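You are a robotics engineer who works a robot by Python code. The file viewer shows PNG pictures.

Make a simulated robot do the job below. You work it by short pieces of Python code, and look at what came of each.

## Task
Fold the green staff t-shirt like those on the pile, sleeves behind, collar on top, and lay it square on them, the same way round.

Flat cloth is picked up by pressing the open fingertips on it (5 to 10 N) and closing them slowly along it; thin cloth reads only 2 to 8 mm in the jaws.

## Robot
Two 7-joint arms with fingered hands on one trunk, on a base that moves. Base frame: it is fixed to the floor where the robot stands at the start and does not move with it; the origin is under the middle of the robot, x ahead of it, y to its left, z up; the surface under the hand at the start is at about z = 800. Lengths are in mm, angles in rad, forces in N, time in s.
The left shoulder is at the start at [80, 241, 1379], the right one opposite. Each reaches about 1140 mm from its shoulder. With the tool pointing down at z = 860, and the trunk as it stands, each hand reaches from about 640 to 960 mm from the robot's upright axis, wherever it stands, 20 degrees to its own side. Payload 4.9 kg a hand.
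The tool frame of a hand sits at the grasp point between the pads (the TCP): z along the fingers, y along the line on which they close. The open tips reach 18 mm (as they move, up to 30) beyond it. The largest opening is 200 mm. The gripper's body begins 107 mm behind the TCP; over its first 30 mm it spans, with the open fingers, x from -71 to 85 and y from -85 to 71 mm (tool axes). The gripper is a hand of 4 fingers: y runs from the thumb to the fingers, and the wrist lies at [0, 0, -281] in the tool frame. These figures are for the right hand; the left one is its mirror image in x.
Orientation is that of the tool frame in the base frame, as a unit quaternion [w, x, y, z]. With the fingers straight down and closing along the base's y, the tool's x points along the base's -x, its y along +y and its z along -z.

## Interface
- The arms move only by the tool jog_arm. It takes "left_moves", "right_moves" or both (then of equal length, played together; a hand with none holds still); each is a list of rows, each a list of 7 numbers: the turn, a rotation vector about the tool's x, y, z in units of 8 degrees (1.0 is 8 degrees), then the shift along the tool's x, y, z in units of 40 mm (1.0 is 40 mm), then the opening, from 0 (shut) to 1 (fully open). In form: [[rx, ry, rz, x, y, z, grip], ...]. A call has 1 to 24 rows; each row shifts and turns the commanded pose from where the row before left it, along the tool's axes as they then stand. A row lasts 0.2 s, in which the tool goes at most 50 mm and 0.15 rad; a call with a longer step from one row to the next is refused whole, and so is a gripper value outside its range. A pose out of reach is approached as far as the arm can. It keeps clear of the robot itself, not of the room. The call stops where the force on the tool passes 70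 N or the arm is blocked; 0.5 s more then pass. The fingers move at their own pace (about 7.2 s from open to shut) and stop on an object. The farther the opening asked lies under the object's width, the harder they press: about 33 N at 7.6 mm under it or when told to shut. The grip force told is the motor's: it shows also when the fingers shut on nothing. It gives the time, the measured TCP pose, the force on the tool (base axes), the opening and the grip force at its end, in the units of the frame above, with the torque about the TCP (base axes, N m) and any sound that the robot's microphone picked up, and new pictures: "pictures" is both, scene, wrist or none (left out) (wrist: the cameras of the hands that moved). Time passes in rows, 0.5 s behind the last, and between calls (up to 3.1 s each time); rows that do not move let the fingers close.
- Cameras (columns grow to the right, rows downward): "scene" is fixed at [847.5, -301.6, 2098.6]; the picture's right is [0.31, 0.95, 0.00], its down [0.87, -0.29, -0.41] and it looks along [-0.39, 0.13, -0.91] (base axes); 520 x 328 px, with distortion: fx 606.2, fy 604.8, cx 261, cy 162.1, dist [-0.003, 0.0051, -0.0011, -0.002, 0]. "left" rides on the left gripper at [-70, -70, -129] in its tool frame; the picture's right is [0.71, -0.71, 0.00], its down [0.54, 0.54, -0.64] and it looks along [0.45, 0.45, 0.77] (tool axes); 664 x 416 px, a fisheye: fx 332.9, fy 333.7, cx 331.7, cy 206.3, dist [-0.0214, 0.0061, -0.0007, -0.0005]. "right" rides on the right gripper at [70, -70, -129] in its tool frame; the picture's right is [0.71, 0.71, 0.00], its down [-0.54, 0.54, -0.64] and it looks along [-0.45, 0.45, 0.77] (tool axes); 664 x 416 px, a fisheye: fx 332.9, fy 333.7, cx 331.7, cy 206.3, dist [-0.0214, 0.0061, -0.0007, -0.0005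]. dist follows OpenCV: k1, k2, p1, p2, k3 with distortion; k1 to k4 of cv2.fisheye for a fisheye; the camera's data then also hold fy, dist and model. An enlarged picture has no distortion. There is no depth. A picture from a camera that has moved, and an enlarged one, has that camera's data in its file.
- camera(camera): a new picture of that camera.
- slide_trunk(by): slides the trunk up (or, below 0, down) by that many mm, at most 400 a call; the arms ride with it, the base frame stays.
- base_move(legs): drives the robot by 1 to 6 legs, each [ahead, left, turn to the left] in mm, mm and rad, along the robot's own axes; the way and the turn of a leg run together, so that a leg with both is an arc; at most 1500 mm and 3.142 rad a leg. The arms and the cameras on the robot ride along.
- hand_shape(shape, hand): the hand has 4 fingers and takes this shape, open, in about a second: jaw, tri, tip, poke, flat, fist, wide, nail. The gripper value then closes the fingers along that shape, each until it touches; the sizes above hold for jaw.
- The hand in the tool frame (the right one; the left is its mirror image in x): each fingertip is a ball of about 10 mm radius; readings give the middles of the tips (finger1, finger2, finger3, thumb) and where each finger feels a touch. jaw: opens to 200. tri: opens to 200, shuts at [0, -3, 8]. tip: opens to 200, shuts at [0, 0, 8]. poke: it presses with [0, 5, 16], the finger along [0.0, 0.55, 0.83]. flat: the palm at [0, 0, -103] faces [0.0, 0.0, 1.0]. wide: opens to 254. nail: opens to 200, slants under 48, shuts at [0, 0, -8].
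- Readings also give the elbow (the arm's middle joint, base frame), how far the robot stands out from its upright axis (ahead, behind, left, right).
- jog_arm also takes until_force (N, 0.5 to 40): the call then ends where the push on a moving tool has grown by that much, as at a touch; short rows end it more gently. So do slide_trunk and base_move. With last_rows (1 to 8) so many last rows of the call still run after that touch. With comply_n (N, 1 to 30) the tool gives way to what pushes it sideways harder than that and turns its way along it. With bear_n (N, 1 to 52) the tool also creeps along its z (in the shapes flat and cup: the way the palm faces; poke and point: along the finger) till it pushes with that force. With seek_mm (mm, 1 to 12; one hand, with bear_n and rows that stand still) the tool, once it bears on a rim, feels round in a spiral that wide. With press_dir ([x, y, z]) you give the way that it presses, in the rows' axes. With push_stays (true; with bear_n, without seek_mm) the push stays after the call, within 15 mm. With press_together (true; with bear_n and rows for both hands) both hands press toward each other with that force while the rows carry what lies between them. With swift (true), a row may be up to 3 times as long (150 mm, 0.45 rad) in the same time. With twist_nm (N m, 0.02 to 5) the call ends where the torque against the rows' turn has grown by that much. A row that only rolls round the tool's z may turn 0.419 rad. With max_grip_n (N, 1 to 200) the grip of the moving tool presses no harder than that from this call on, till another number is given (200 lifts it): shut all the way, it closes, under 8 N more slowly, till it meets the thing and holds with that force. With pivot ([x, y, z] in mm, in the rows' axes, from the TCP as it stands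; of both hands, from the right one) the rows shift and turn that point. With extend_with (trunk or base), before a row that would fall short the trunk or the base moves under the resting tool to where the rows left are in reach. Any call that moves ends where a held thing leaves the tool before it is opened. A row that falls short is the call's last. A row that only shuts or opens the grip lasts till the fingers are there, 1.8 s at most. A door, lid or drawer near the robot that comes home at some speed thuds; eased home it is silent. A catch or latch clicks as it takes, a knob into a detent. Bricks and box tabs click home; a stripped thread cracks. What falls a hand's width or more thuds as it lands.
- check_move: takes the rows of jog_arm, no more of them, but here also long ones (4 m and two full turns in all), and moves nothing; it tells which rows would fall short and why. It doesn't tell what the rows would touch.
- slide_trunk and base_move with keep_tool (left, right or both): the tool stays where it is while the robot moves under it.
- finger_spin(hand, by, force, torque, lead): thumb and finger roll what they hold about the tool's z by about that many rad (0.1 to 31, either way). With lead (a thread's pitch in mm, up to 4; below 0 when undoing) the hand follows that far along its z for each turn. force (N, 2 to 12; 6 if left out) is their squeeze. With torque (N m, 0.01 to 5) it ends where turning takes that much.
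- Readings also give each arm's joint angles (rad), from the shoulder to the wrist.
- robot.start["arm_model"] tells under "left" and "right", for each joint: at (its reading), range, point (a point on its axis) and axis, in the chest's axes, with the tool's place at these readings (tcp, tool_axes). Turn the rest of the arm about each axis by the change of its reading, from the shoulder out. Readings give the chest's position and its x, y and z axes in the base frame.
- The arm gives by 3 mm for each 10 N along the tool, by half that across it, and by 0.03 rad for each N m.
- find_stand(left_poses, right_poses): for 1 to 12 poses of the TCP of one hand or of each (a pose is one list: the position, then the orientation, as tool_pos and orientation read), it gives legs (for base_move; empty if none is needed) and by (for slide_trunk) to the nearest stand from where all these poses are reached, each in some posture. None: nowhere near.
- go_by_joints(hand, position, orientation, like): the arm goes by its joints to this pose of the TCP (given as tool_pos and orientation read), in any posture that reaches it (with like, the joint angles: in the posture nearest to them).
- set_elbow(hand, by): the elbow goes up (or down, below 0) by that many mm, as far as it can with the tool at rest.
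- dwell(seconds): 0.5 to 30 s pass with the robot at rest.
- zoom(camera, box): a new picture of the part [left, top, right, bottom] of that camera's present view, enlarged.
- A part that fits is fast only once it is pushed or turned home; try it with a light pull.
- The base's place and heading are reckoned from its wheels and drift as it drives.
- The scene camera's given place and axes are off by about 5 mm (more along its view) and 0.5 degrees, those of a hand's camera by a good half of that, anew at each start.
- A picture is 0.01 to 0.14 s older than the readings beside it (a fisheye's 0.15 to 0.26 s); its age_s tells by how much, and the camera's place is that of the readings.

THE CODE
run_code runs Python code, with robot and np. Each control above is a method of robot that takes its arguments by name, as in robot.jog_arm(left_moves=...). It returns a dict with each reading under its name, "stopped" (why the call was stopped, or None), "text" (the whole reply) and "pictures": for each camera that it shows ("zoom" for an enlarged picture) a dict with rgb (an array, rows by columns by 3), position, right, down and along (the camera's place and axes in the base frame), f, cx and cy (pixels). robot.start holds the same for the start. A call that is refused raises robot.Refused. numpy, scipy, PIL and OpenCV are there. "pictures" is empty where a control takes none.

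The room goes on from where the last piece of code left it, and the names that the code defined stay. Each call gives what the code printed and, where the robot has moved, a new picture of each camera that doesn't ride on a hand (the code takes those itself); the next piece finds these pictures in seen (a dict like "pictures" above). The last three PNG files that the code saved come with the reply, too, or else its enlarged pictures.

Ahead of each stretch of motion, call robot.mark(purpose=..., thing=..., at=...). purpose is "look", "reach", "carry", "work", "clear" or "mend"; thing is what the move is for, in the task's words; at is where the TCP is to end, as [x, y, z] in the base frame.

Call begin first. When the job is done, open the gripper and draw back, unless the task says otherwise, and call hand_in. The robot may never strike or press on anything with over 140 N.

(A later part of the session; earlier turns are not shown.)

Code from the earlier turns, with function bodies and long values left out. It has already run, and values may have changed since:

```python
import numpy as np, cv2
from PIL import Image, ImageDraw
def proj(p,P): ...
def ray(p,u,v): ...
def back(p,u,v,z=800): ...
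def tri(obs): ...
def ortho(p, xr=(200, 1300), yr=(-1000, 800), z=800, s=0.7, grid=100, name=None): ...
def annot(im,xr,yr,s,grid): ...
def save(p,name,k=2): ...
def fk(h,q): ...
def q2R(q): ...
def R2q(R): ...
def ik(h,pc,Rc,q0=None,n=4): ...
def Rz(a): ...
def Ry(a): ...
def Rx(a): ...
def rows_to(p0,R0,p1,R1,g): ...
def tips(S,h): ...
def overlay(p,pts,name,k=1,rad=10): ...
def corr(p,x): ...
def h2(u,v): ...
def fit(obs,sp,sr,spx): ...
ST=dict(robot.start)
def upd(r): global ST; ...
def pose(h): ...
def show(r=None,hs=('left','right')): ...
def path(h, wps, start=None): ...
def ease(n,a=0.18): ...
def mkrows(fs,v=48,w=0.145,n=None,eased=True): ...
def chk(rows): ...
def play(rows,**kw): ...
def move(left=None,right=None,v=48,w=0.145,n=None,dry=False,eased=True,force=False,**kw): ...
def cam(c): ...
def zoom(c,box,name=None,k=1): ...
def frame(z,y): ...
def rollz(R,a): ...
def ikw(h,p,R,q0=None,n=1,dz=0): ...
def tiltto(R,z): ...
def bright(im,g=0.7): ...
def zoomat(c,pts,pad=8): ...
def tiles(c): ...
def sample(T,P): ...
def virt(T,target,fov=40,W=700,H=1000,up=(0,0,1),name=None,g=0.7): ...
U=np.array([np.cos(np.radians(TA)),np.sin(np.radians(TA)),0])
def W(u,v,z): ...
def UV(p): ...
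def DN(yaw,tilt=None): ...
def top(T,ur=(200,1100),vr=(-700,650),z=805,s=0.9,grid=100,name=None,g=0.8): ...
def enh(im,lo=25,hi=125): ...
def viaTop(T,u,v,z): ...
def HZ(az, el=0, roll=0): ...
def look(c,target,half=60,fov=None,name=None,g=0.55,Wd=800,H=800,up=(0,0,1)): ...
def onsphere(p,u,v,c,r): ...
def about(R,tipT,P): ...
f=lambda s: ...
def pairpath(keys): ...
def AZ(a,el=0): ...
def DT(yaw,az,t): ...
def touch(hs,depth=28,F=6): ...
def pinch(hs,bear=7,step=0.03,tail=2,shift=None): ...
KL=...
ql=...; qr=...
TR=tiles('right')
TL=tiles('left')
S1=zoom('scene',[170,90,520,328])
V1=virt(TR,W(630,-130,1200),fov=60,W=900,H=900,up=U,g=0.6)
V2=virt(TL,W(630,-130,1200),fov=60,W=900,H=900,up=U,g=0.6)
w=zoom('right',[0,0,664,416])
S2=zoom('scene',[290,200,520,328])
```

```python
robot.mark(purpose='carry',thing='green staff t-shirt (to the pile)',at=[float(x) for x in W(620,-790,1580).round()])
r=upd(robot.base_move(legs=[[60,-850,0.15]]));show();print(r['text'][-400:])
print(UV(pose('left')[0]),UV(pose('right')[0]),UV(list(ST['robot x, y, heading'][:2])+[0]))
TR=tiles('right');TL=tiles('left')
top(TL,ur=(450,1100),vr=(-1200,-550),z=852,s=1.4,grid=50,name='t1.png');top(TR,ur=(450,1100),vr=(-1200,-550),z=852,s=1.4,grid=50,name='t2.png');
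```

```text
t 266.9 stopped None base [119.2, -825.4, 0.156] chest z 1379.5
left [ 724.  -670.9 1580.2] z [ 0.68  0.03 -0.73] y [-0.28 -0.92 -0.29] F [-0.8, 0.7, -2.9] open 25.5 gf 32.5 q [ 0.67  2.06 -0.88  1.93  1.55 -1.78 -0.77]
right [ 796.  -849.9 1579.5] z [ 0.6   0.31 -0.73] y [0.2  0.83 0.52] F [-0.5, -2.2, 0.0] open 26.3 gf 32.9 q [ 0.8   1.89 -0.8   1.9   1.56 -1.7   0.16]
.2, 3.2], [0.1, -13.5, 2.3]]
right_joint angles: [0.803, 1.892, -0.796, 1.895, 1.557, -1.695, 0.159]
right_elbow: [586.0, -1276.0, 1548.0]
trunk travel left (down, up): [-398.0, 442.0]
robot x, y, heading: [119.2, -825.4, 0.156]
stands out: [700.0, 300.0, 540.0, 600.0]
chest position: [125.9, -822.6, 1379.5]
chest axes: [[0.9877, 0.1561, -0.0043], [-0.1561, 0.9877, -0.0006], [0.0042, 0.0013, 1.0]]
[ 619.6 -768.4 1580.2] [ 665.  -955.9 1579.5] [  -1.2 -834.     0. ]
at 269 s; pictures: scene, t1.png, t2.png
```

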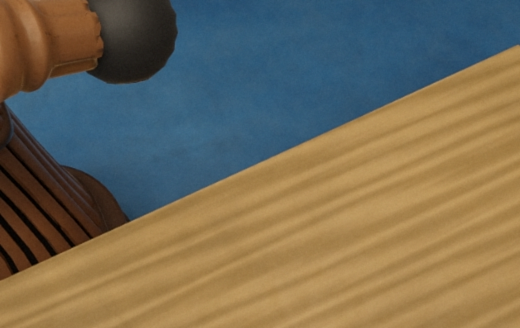

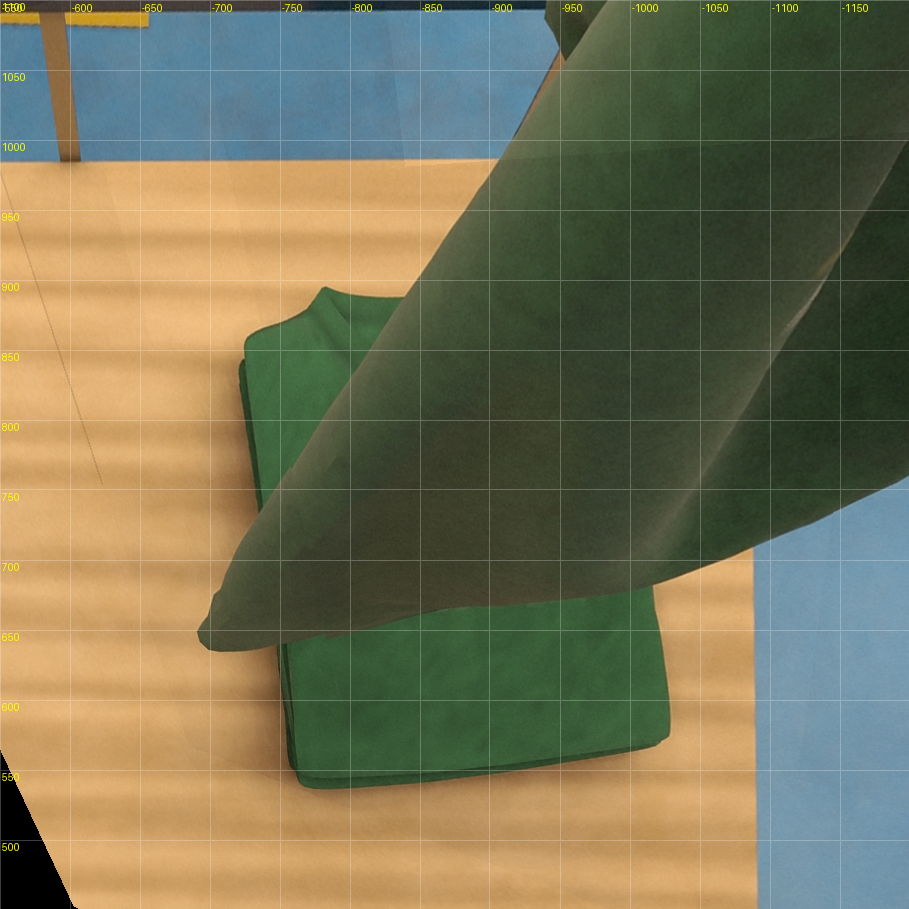

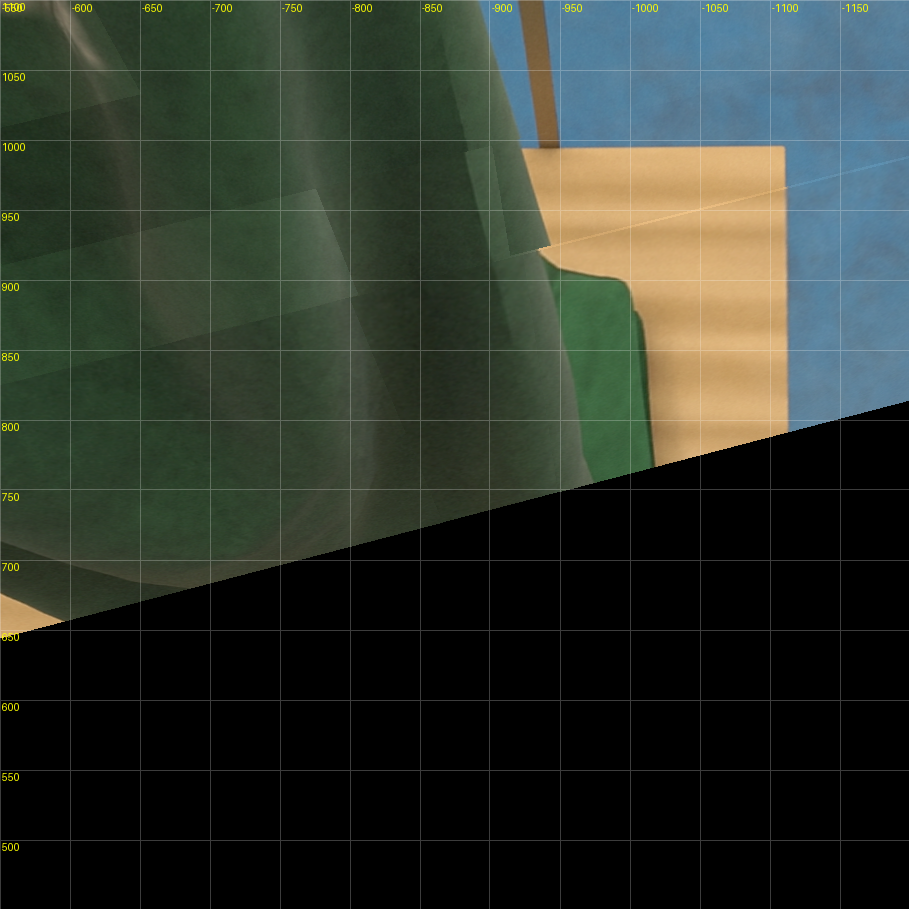

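```python
PA=6.0;PO=W(558,-894,0);Aa=AZ(PA);Bb=AZ(PA+90)
def PW(a,b,z): return PO+a*Aa+b*Bb+np.array([0,0,z])
def AB(p): d=np.array(p,float)-PO;return np.array([d@Aa,d@Bb,p[2]]).round(1)
def ptop(T,ar=(-80,420),br=(-220,220),z=858,s=2,grid=50,name=None,g=0.75):
    Wd=int((br[1]-br[0])*s);H=int((ar[1]-ar[0])*s)
    bb=br[1]-(np.arange(Wd)+.5)/s;aa=ar[1]-(np.arange(H)+.5)/s
    A_,B_=np.meshgrid(aa,bb,indexing='ij')
    im=bright(sample(T,PO+A_[...,None]*Aa+B_[...,None]*Bb+np.array([0,0,z])),g)
    im=annot(im,ar,br,s,grid)
    if name: Image.fromarray(im).save(name)
    return im
def KK(a,b,z,t,L=195,dz=0): return (PW(a,b,z),AZ(PA-90,dz),L,DT(-219,-12,t),DT(-39,15,t) )
S1_=[KK(230,-10,1570,43),KK(325,-20,1520,43),KK(318,-20,1480,42)]
S2_=[KK(270,-20,1430,38),KK(130,-15,1300,25),KK(-5,-8,1175,12)]
S3_=[KK(90,-3,1120,8),KK(210,0,1020,4),KK(285,0,920,3),KK(300,0,885,3)]
print(AB(pose('left')[0]),AB(pose('right')[0]))
ql,qr=ST['left_joint angles'],ST['right_joint angles']
for c,e,L,a_,b_ in S1_+S2_+S3_:
    A=ikw('left',c-e*L/2,a_,ql);B=ikw('right',c+e*L/2,b_,qr);ql,qr=A[1],B[1];print(AB(c),A,B)
move(**pairpath(S1_+S2_),dry=True);move(**pairpath(S1_+S2_+S3_),dry=True)
```

```text
[  74.4  118.5 1580.2] [  99.9  -72.7 1579.5]
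[ 230.  -10. 1570.] (np.float64(0.0), array([ 0.53,  1.98, -1.06,  1.57,  1.4 , -1.59, -1.16]), 0.19) (np.float64(0.0), array([ 0.7 ,  1.87, -0.95,  1.59,  1.41, -1.59,  0.05]), 0.29)
[ 325.  -20. 1520.] (np.float64(0.0), array([ 0.44,  1.9 , -1.17,  1.38,  1.31, -1.47, -1.29]), 0.26) (np.float64(0.0), array([ 0.6 ,  1.81, -1.06,  1.38,  1.32, -1.48, -0.08]), 0.35)
[ 318.  -20. 1480.] (np.float64(0.0), array([ 0.46,  1.86, -1.2 ,  1.46,  1.29, -1.46, -1.24]), 0.31) (np.float64(0.0), array([ 0.63,  1.76, -1.08,  1.46,  1.3 , -1.47, -0.04]), 0.4)
[ 270.  -20. 1430.] (np.float64(0.0), array([ 0.51,  1.82, -1.21,  1.62,  1.32, -1.51, -1.14]), 0.34) (np.float64(0.0), array([ 0.7 ,  1.71, -1.1 ,  1.63,  1.32, -1.52,  0.04]), 0.45)
[ 130.  -15. 1300.] (np.float64(0.0), array([ 0.57,  1.73, -1.29,  1.96,  1.43, -1.6 , -0.87]), 0.4) (np.float64(0.0), array([ 0.84,  1.61, -1.19,  2.  ,  1.42, -1.63,  0.26]), 0.37)
[  -5.   -8. 1175.] (np.float64(0.0), array([ 0.56,  1.63, -1.43,  2.2 ,  1.49, -1.62, -0.63]), 0.36) (np.float64(0.0), array([ 0.93,  1.51, -1.35,  2.28,  1.48, -1.68,  0.45]), 0.28)
[  90.   -3. 1120.] (np.float64(0.0), array([ 0.55,  1.56, -1.52,  1.93,  1.45, -1.57, -0.88]), 0.44) (np.float64(0.0), array([ 0.8 ,  1.47, -1.45,  1.98,  1.41, -1.63,  0.28]), 0.38)
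[ 210.    0. 1020.] (np.float64(0.0), array([ 0.43,  1.45, -1.61,  1.49,  1.4 , -1.47, -1.2 ]), 0.53) (np.float64(0.0), array([ 0.59,  1.39, -1.54,  1.5 ,  1.35, -1.53,  0.03]), 0.48)
[285.  -0. 920.] (np.float64(0.0), array([ 0.29,  1.35, -1.65,  1.08,  1.38, -1.36, -1.44]), 0.65) (np.float64(0.0), array([ 0.4 ,  1.31, -1.57,  1.06,  1.32, -1.39, -0.19]), 0.61)
[300.  -0. 885.] (np.float64(0.0), array([ 0.23,  1.31, -1.65,  0.94,  1.38, -1.31, -1.52]), 0.7) (np.float64(0.0), array([ 0.33,  1.27, -1.58,  0.93,  1.32, -1.34, -0.26]), 0.67)
rows 23 ok
rows 35 ok
at 269 s; pictures: scene
```

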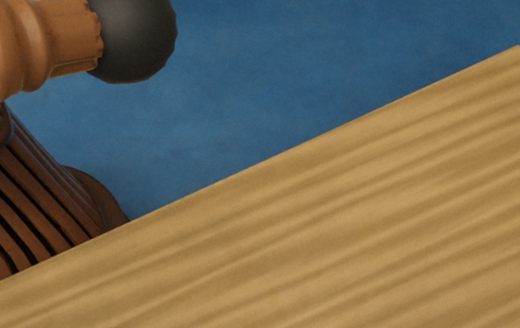

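```python
robot.mark(purpose='work',thing='green staff t-shirt (fold it in half onto the pile)',at=[float(x) for x in PW(300,97,885).round()])
move(**pairpath(S1_[:2]),v=24,w=0.08);show()
upd(robot.dwell(seconds=1.5))
TR=tiles('right');TL=tiles('left')
ptop(TL,br=(-260,260),ar=(-60,480),s=1.8,z=852,name='t1.png');ptop(TR,br=(-260,260),ar=(-60,480),s=1.8,z=852,name='t2.png');print(AB(TL[0]['position']),AB(TR[0]['position']))
```

```text
t 272.5 stopped None base [119.2, -825.6, 0.156] chest z 1379.5
left [ 976.9 -650.2 1519.6] z [ 0.68 -0.04 -0.73] y [-0.39 -0.87 -0.31] F [0.2, -0.8, -2.3] open 25.5 gf 32.8 q [ 0.44  1.87 -1.12  1.4   1.27 -1.52 -1.29]
right [1025.9 -839.1 1519.8] z [ 0.62  0.27 -0.73] y [0.31 0.78 0.55] F [0.0, -2.2, 0.6] open 25.9 gf 33.2 q [ 0.6   1.81 -1.04  1.4   1.32 -1.49 -0.07]
[ 247.8  200.1 1594.3] [ 168.9 -134.2 1551. ]
at 276 s; pictures: scene, t1.png, t2.png
```

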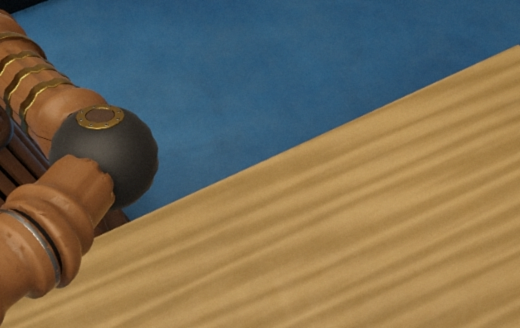

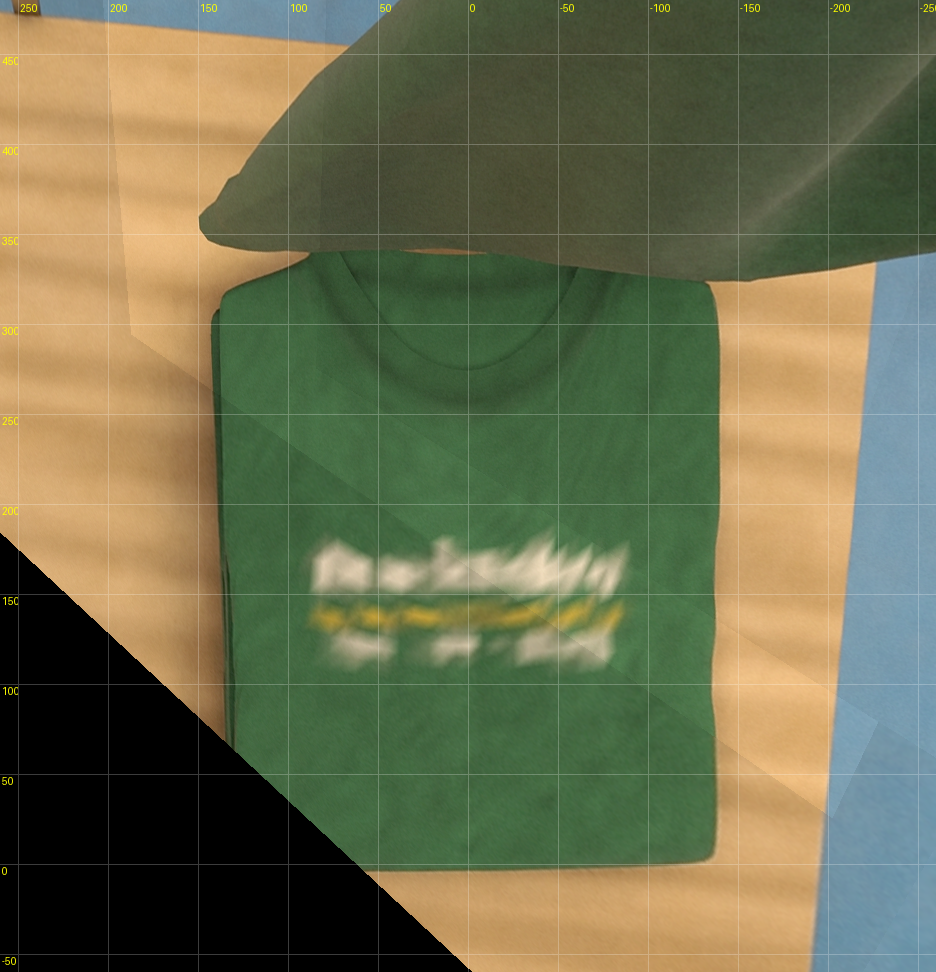

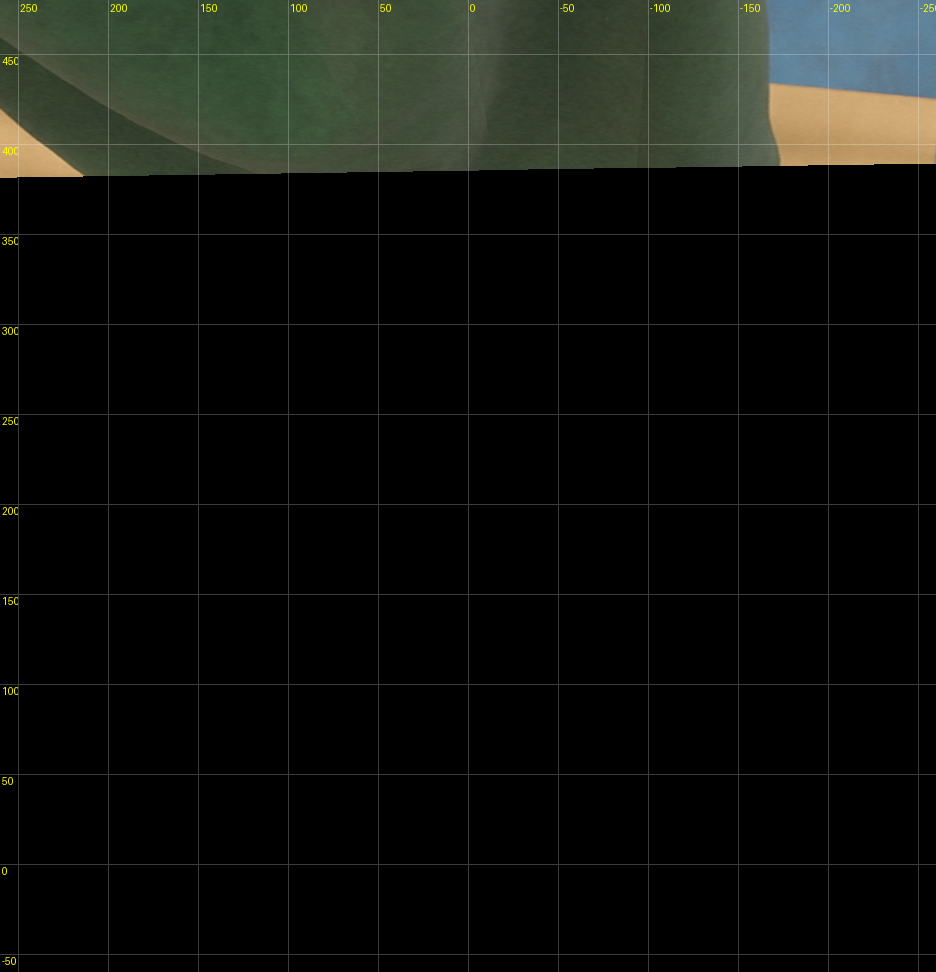

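```python
S2_=[KK(303,-12,1483,42),KK(262,-12,1435,38),KK(125,-10,1302,25),KK(-5,-6,1178,12)]
move(**pairpath(S2_),v=22,w=0.08);show()
TR=tiles('right');TL=tiles('left')
ptop(TL,br=(-260,260),ar=(-100,440),s=1.8,z=860,name='t1.png');ptop(TR,br=(-260,260),ar=(-100,440),s=1.8,z=860,name='t2.png');print(AB(TL[0]['position']),AB(TR[0]['position']))
virt(TL,PW(100,60,950),fov=85,W=1000,H=900,name='v1.png',g=0.6);
```

```text
t 282.0 stopped None base [119.2, -825.6, 0.156] chest z 1378.1
left [ 654.6 -717.3 1177.1] z [ 0.21 -0.02 -0.98] y [-0.5  -0.86 -0.09] F [-0.7, 0.3, -1.2] open 25.5 gf 33.0 q [ 0.56  1.53 -1.35  2.22  1.46 -1.74 -0.63]
right [ 702.1 -904.5 1176.5] z [ 0.2   0.08 -0.98] y [0.5  0.85 0.17] F [-0.7, -3.4, -0.3] open 26.3 gf 33.2 q [ 0.91  1.49 -1.32  2.3   1.48 -1.72  0.48]
[ -29.8  198.6 1297.8] [-123.4 -110.7 1283.2]
at 284 s; pictures: scene, t1.png, t2.png, v1.png
```

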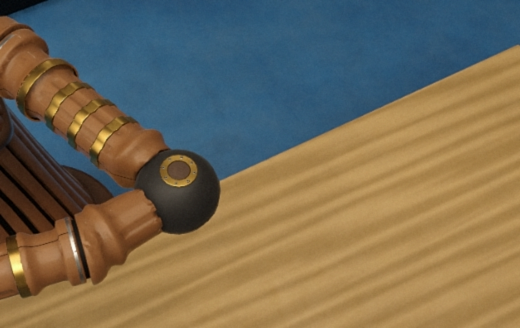

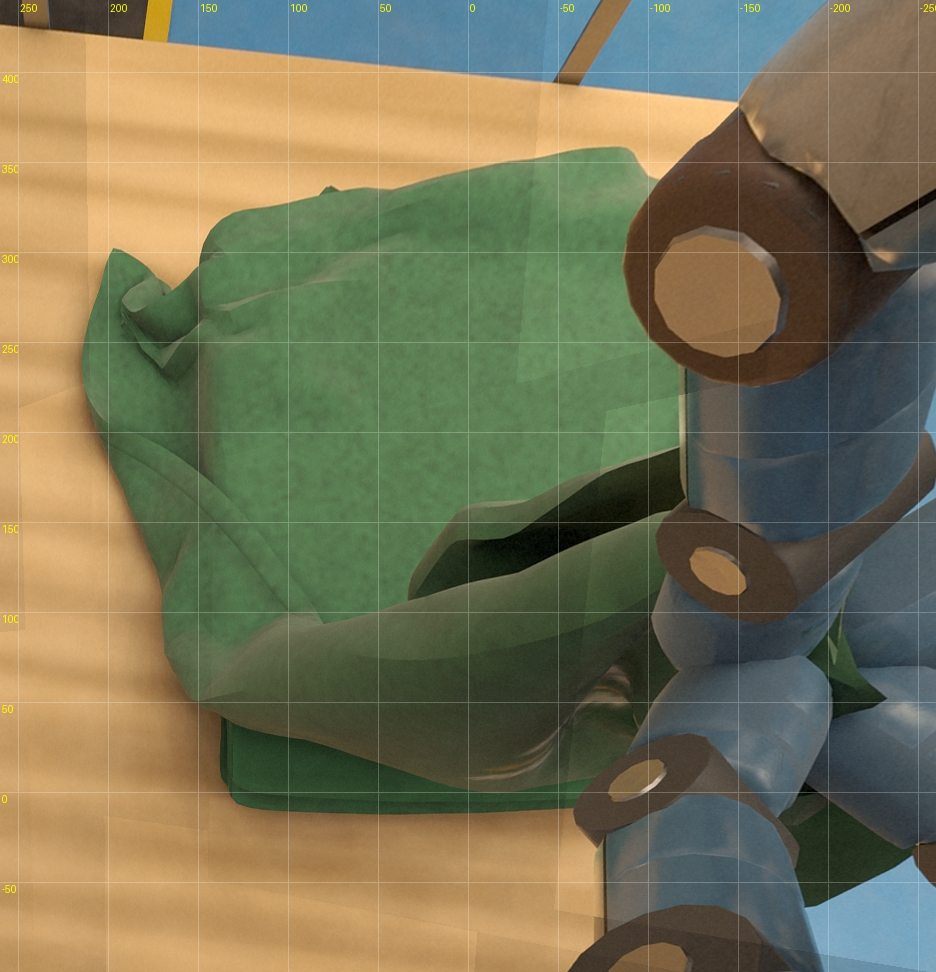

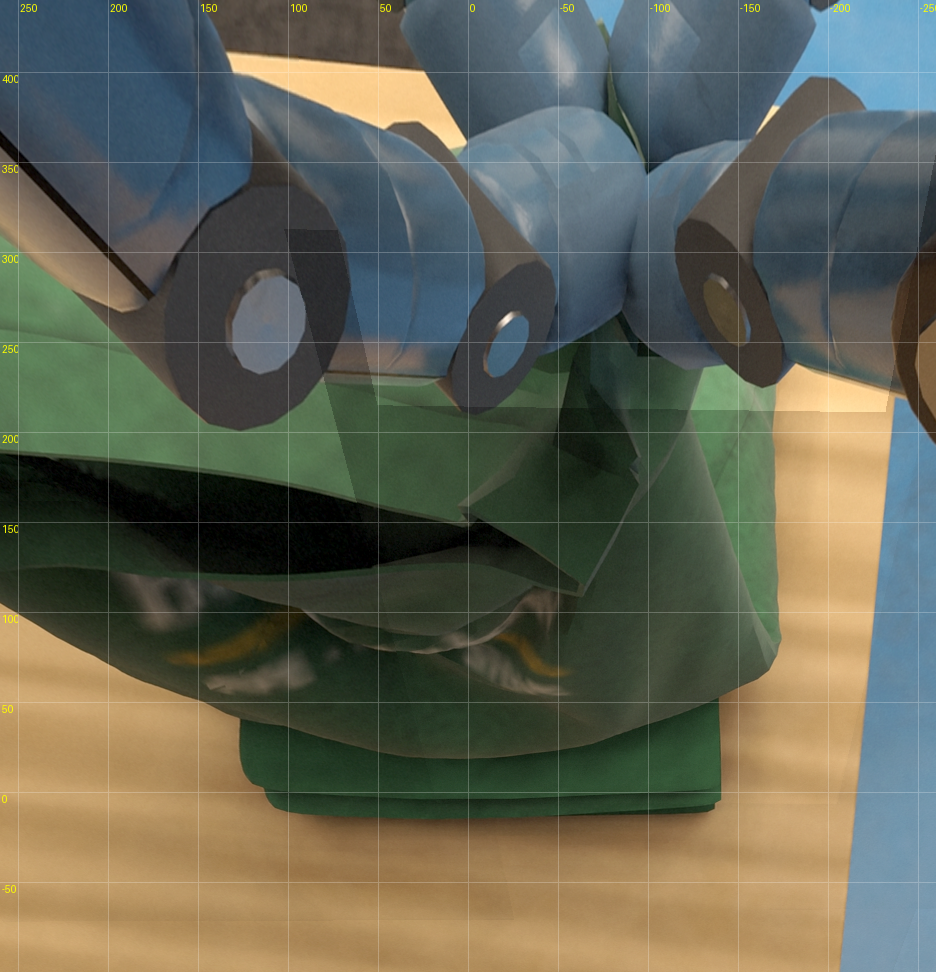

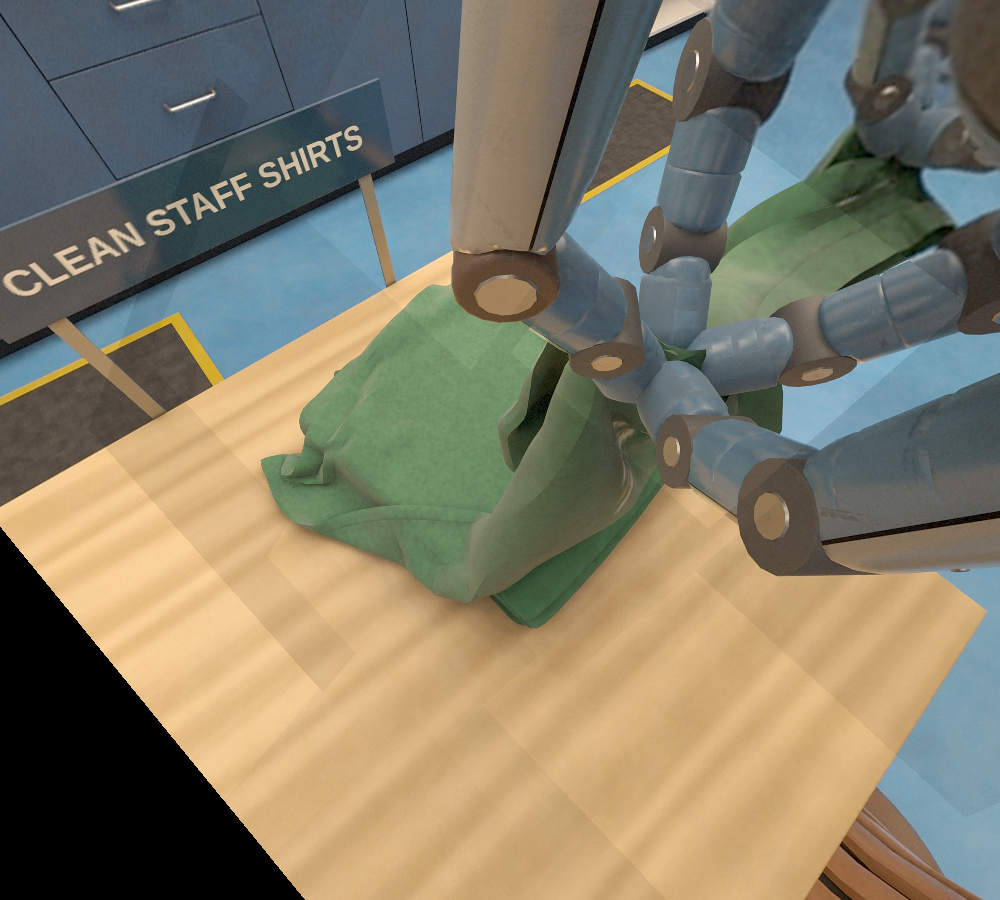

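```python
robot.mark(purpose='mend',thing='green staff t-shirt (a flap fell open; back to the table)',at=[float(x) for x in PW(230,85,1560).round()])
move(**pairpath([KK(120,-10,1310,25),KK(235,-12,1460,39),KK(230,-12,1560,43)]),v=30,w=0.1);show()
TL=tiles('left');ptop(TL,br=(-260,260),ar=(-100,440),s=1.6,z=852,name='t1.png')
top(TL,ur=(-1200,1100),vr=(-1500,800),z=0,s=0.4,grid=200,name='t2.png')
# how near the body can the hands work?
def RB(x,y,z):
    bx,by,h=ST['robot x, y, heading'];return np.array([bx+x*np.cos(h)-y*np.sin(h),by+x*np.sin(h)+y*np.cos(h),z])
for x in (380,330,290,250):
  for t in (0,-25):
    print(x,t,end=' ');move(left=[(RB(560,110,1150),DT(-225,0,0),0),(RB(x,110,830),DT(-225,0,t),0)],right=[(RB(560,-110,1150),DT(-45,0,0),0),(RB(x,-110,830),DT(-45,0,t),0)],dry=True)
```

```text
t 289.2 stopped None base [119.2, -825.6, 0.156] chest z 1379.0
left [ 881.8 -665.7 1561.8] z [ 0.68 -0.05 -0.73] y [-0.39 -0.87 -0.31] F [-0.9, 0.7, -3.5] open 25.5 gf 33.0 q [ 0.52  1.92 -1.01  1.62  1.34 -1.65 -1.15]
right [ 931.5 -853.1 1560.2] z [ 0.62  0.27 -0.73] y [0.31 0.78 0.55] F [1.0, -3.2, 0.0] open 26.3 gf 33.3 q [ 0.7   1.86 -0.94  1.62  1.4  -1.61  0.06]
380 0 rows 21 ok
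380 -25 rows 21 ok
330 0 rows 22 ok
330 -25 rows 22 ok
290 0 rows 22 ok
290 -25 rows 22 ok
250 0 rows 23 ok
250 -25 rows 23 ok
at 291 s; pictures: scene, t1.png, t2.png
```

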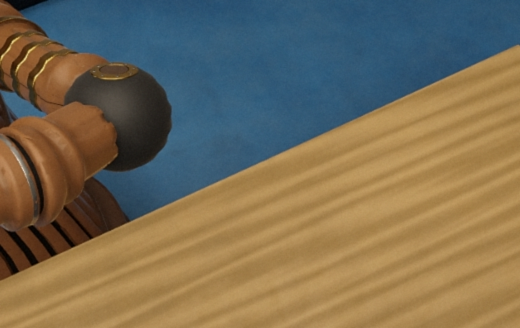

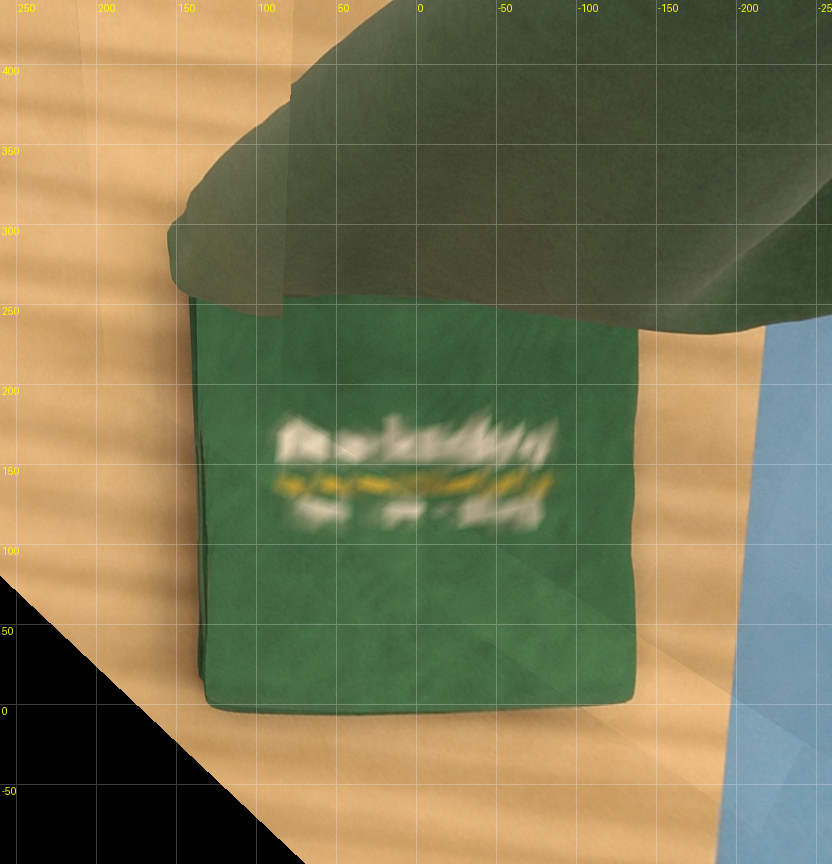

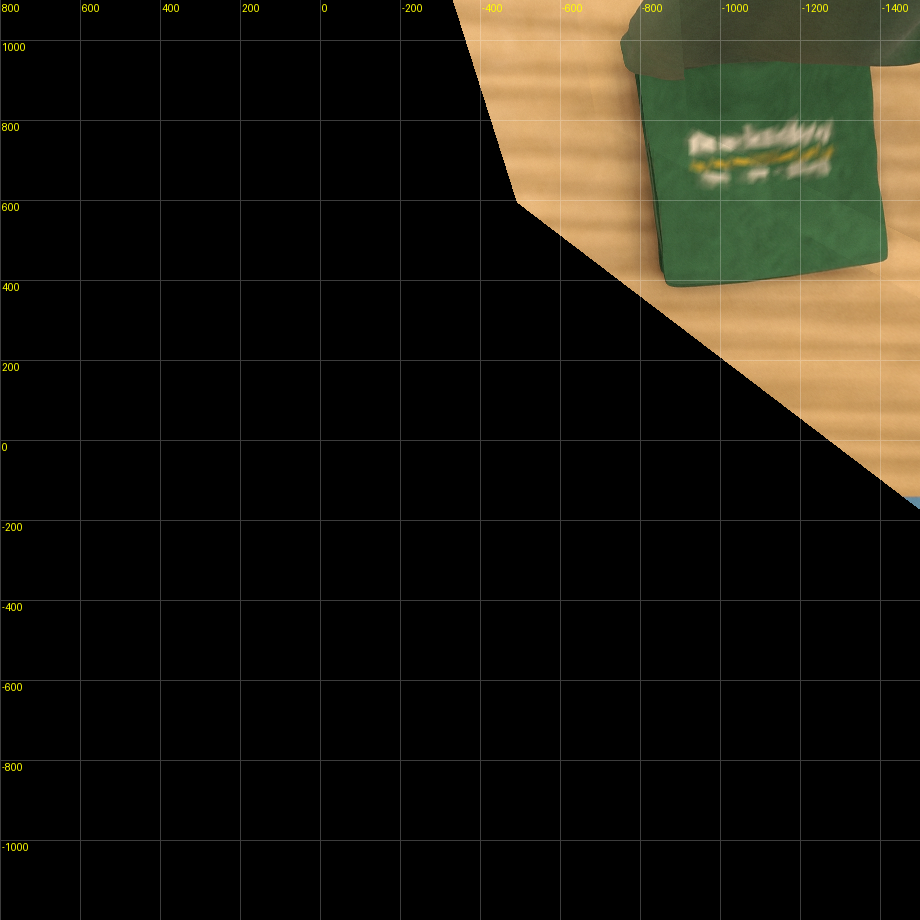

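```python
robot.mark(purpose='mend',thing='green staff t-shirt (lay the strip on the table again)',at=[float(x) for x in W(308,-285,830).round()])
r=upd(robot.base_move(legs=[[5,450,-0.011]]));show()
bu,bv,_=UV(list(ST['robot x, y, heading'][:2])+[0]);print(bu,bv,UV(pose('left')[0]),UV(pose('right')[0]))
vc=round(bv)
def KD(u,z,t,L=195,v=None): return (W(u,vc if v is None else v,z),AZ(-90),L,DT(-225,-12,t),DT(-45,12,t))
D1=[KD(900,1520,45),KD(945,1450,48),KD(900,1390,42),KD(720,1180,22),KD(520,980,0),KD(380,865,-12),KD(308,832,-18)]
ql,qr=ST['left_joint angles'],ST['right_joint angles']
for c,e,L,a_,b_ in D1:
    A=ikw('left',c-e*L/2,a_,ql);B=ikw('right',c+e*L/2,b_,qr);ql,qr=A[1],B[1];print(UV(c),A,B)
move(**pairpath(D1),v=30,dry=True)
```

```text
t 294.5 stopped None base [57.0, -387.7, 0.147] chest z 1379.1
left [ 820.  -233.4 1561.3] z [ 0.68 -0.05 -0.73] y [-0.4  -0.86 -0.31] F [-0.6, -0.6, -2.6] open 25.5 gf 32.7 q [ 0.52  1.92 -1.01  1.62  1.34 -1.64 -1.15]
right [ 868.4 -420.9 1560.2] z [ 0.63  0.27 -0.73] y [0.31 0.77 0.55] F [-1.2, -1.9, 0.1] open 26.3 gf 32.4 q [ 0.7   1.86 -0.94  1.62  1.4  -1.6   0.07]
0.4 -391.9 [ 777.7 -349.3 1561.3] [ 798.5 -541.9 1560.2]
[ 900. -392. 1520.] (np.float64(0.0), array([ 0.5 ,  1.84, -1.11,  1.37,  1.25, -1.46, -1.48]), 0.32) (np.float64(0.0), array([ 0.51,  1.83, -1.09,  1.38,  1.24, -1.48,  0.09]), 0.34)
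[ 945. -392. 1450.] (np.float64(0.0), array([ 0.49,  1.74, -1.18,  1.38,  1.14, -1.33, -1.47]), 0.43) (np.float64(0.0), array([ 0.51,  1.72, -1.16,  1.39,  1.13, -1.34,  0.1 ]), 0.44)
[ 900. -392. 1390.] (np.float64(0.0), array([ 0.54,  1.69, -1.21,  1.52,  1.17, -1.4 , -1.4 ]), 0.47) (np.float64(0.0), array([ 0.56,  1.68, -1.19,  1.53,  1.16, -1.41,  0.17]), 0.49)
[ 720. -392. 1180.] (np.float64(0.0), array([ 0.68,  1.53, -1.4 ,  1.94,  1.26, -1.55, -1.13]), 0.46) (np.float64(0.0), array([ 0.69,  1.51, -1.38,  1.95,  1.25, -1.57,  0.44]), 0.44)
[ 520. -392.  980.] (np.float64(0.0), array([ 0.73,  1.32, -1.71,  2.17,  1.28, -1.59, -0.91]), 0.4) (np.float64(0.0), array([ 0.75,  1.3 , -1.7 ,  2.17,  1.27, -1.62,  0.65]), 0.39)
[ 380. -392.  865.] (np.float64(0.0), array([ 0.76,  1.17, -1.99,  2.22,  1.2 , -1.56, -0.8 ]), 0.34) (np.float64(0.0), array([ 0.79,  1.14, -1.99,  2.23,  1.19, -1.58,  0.76]), 0.34)
[ 308. -392.  832.] (np.float64(0.0), array([ 0.77,  1.1 , -2.11,  2.24,  1.18, -1.55, -0.75]), 0.32) (np.float64(0.0), array([ 0.8 ,  1.08, -2.11,  2.25,  1.17, -1.57,  0.81]), 0.32)
rows 48 ok
at 296 s; pictures: scene
```

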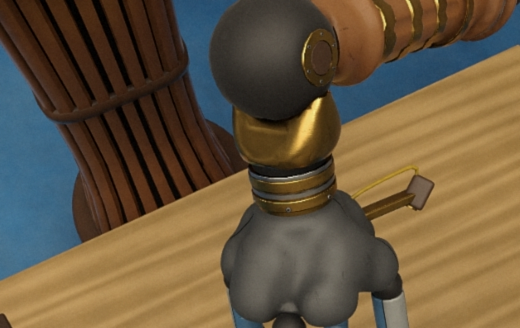

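```python
D1=[KD(890,1520,45),KD(935,1445,48),KD(890,1385,42),KD(715,1180,22),KD(520,980,0),KD(380,865,-12),KD(308,832,-18)]
move(**pairpath(D1),v=32);show()
TR=tiles('right');TL=tiles('left');TS=tiles('scene')
top(TS,ur=(200,750),vr=(-700,-100),z=808,s=1.6,grid=50,name='t1.png')
top(TR,ur=(200,1000),vr=(-700,-100),z=808,s=1.3,grid=50,name='t2.png')
top(TL,ur=(200,1000),vr=(-700,-100),z=808,s=1.3,grid=50,name='t3.png');
```

```text
t 309.6 stopped None base [57.0, -387.8, 0.147] chest z 1378.6
left [ 349.  -248.7  830.9] z [-0.31  0.02 -0.95] y [-0.57 -0.8   0.17] F [-0.7, 1.2, 0.1] open 24.8 gf 33.0 q [ 0.81  1.05 -2.09  2.25  1.15 -1.6  -0.77]
right [ 376.4 -440.3  831.3] z [-0.29 -0.1  -0.95] y [ 0.56  0.79 -0.26] F [-1.8, -1.2, 0.0] open 26.3 gf 32.5 q [ 0.84  1.03 -2.09  2.25  1.14 -1.62  0.79]
at 310 s; pictures: scene, t1.png, t2.png, t3.png
```

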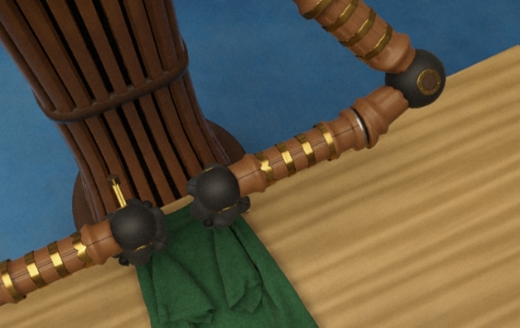

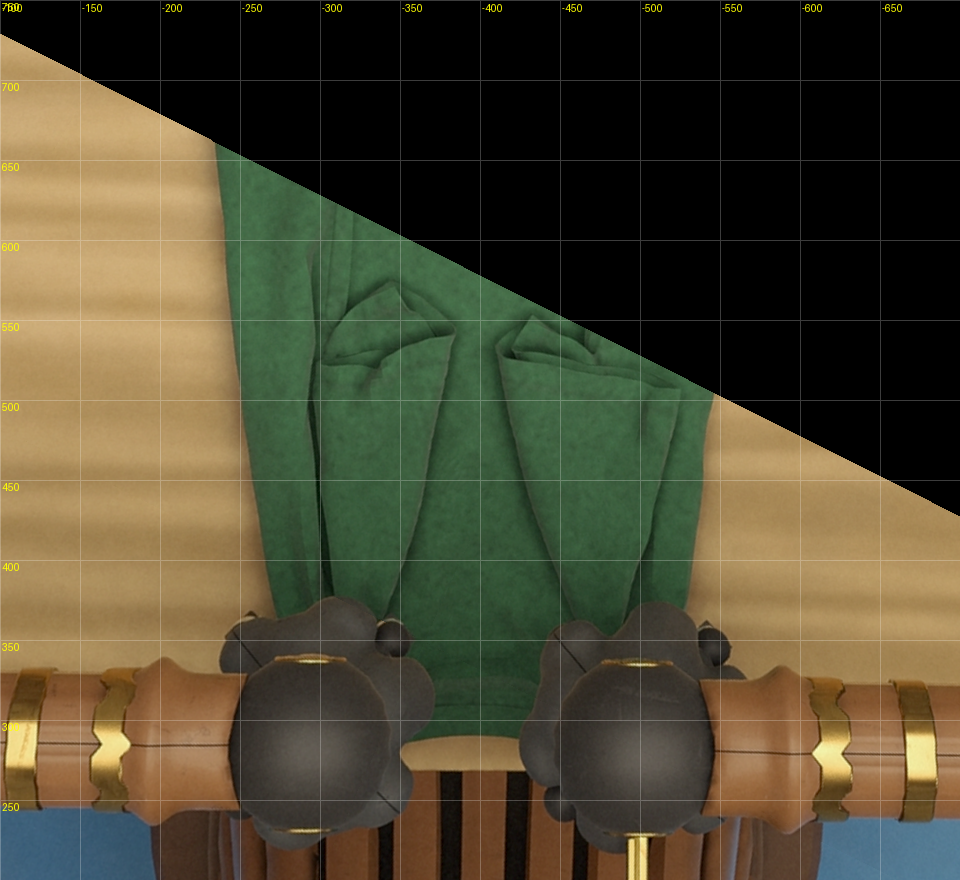

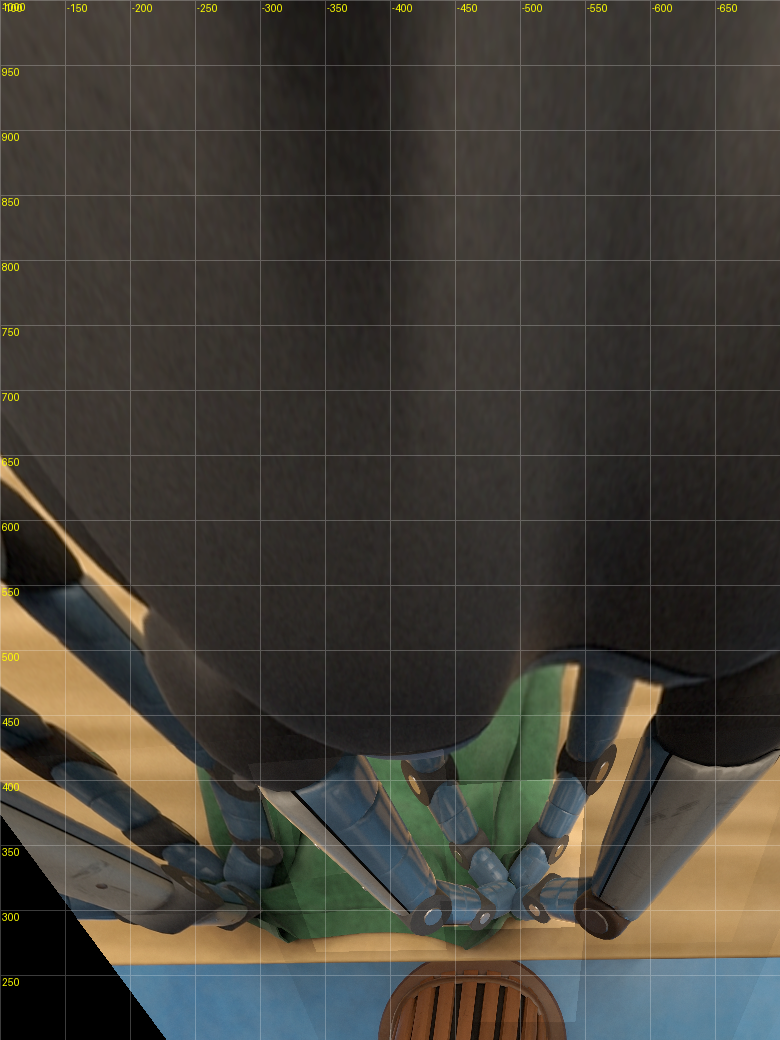

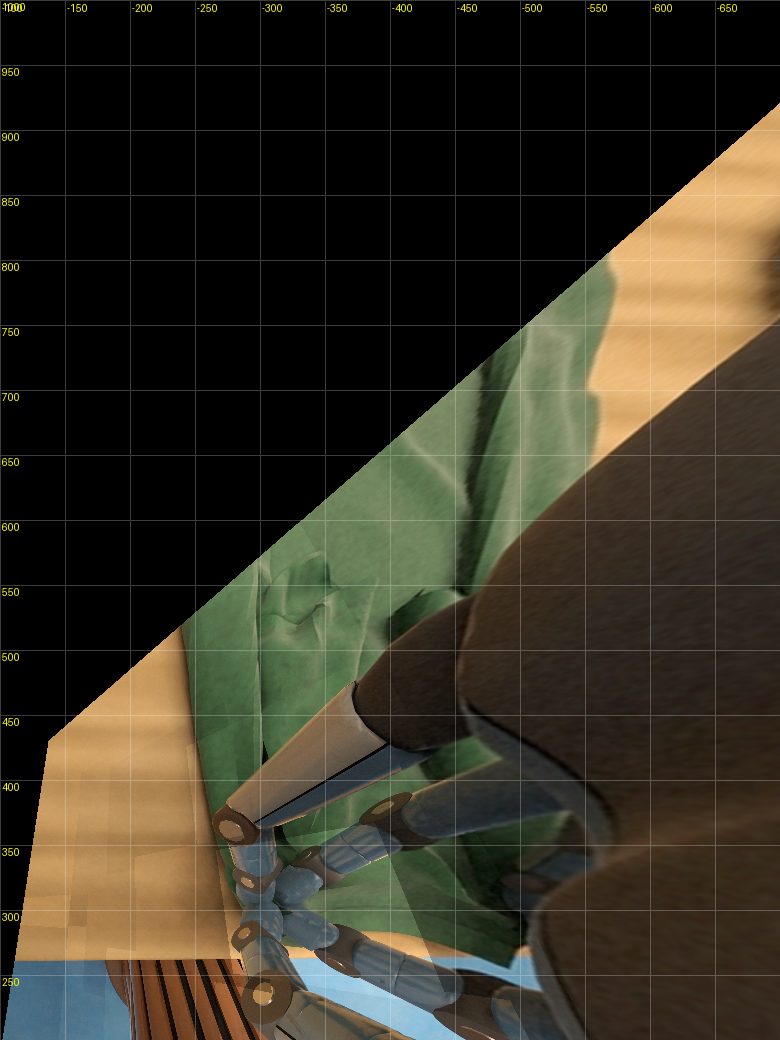

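```python
robot.mark(purpose='clear',thing='green staff t-shirt (shoulders)',at=[float(x) for x in W(306,vc+110,880).round()])
move(left=[(W(306,vc+97,823),DT(-225,0,-4),0)],right=[(W(306,vc-97,823),DT(-45,0,-4),0)],v=10,w=0.08)
move(left=[(W(304,vc+110,825),None,0.27)],right=[(W(304,vc-110,825),None,0.27)],n=9)
robot.mark(purpose='reach',thing='green staff t-shirt (hem flaps)',at=[float(x) for x in W(890,vc+150,825).round()])
move(left=[(W(306,vc+112,885),None,0.27),(W(430,vc+130,1100),DT(-180,0,0),0.27),(W(620,vc+140,1200),DT(-135,0,5),0.27)],right=[(W(306,vc-112,885),None,0.27),(W(430,vc-130,1100),DT(-45,0,0),0.27),(W(620,vc-140,1200),DT(-45,0,5),0.27)],v=46);show()
TR=tiles('right');TL=tiles('left');TS=tiles('scene')
top(TS,ur=(200,750),vr=(-700,-100),z=808,s=1.6,grid=50,name='t1.png')
top(TR,ur=(200,1000),vr=(-700,-100),z=808,s=1.3,grid=50,name='t2.png')
top(TL,ur=(200,1000),vr=(-700,-100),z=808,s=1.3,grid=50,name='t3.png');
```

```text
rows 16 left hand would fall short: row 4, 5 (row 4: joint 4 at its end (1 is at the shoulder); short by 11.0 mm and 0.035 rad; another posture of the arm reaches the last pose; with extend_with the robot looks for a place from which the rows are in reach)
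right hand would fall short: row 5 (row 5: joint 4 at its end (1 is at the shoulder); short by 40.0 mm and 0.017 rad; another posture of the arm reaches the last pose; with extend_with the robot looks for a place from which the rows are in reach)
Traceback (most recent call last):
  File "code81", line 6, in <module>
    move(left=[(W(306,vc+112,885),None,0.27),(W(430,vc+130,1100),DT(-180,0,0),0.27),(W(620,vc+140,1200),DT(-135,0,5),0.27)],right=[(W(306,vc-112,885),None,0.27),(W(430,vc-130,1100),DT(-45,0,0),0.27),(W(620,vc-140,1200),DT(-45,0,5),0.27)],v=46);show()
    ~~~~^^^^^^^^^^^^^^^^^^^^^^^^^^^^^^^^^^^^^^^^^^^^^^^^^^^^^^^^^^^^^^^^^^^^^^^^^^^^^^^^^^^^^^^^^^^^^^^^^^^^^^^^^^^^^^^^^^^^^^^^^^^^^^^^^^^^^^^^^^^^^^^^^^^^^^^^^^^^^^^^^^^^^^^^^^^^^^^^^^^^^^^^^^^^^^^^^^^^^^^^^^^^^^^^^^^^^^^^^^^^^^^^^^^^^^^^^^^
  File "code10", line 68, in move
    if not dry: raise Exception('not in reach')
                ^^^^^^^^^^^^^^^^^^^^^^^^^^^^^^^
Exception: not in reach
at 315 s; pictures: scene
```

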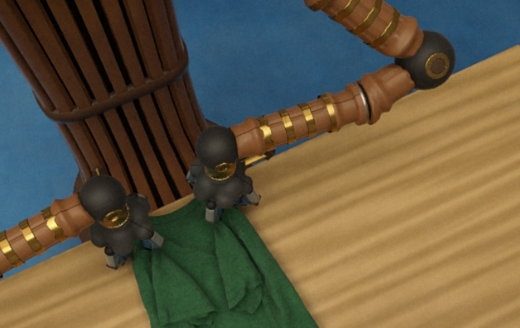

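```python
move(left=[(W(310,vc+112,875),None,0.27),(W(450,vc+130,1000),DT(-180,0,-3),0.27),(W(650,vc+140,1200),DT(-135,0,8),0.27)],right=[(W(310,vc-112,875),None,0.27),(W(450,vc-130,1000),DT(-45,0,-3),0.27),(W(650,vc-140,1200),DT(-45,0,8),0.27)],v=46);show()
TR=tiles('right');TL=tiles('left');TS=tiles('scene')
top(TS,ur=(200,750),vr=(-700,-100),z=808,s=1.6,grid=50,name='t1.png')
top(TR,ur=(200,1000),vr=(-700,-100),z=808,s=1.3,grid=50,name='t2.png')
top(TL,ur=(200,1000),vr=(-700,-100),z=808,s=1.3,grid=50,name='t3.png');
```

```text
t 318.4 stopped None base [57.0, -387.9, 0.147] chest z 1379.1
left [ 679.1 -155.5 1200.5] z [ 0.14  0.02 -0.99] y [ 0.8 -0.6  0.1] F [0.2, 0.3, -1.6] open 54.0 gf 0.0 q [ 0.74  1.6  -1.36  1.98  1.55 -1.7   0.44]
right [ 719.4 -431.4 1201.2] z [ 0.14  0.02 -0.99] y [0.59 0.8  0.1 ] F [-0.7, -0.9, -0.7] open 54.4 gf 0.0 q [ 0.74  1.6  -1.36  1.98  1.55 -1.71  0.45]
at 318 s; pictures: scene, t1.png, t2.png, t3.png
```

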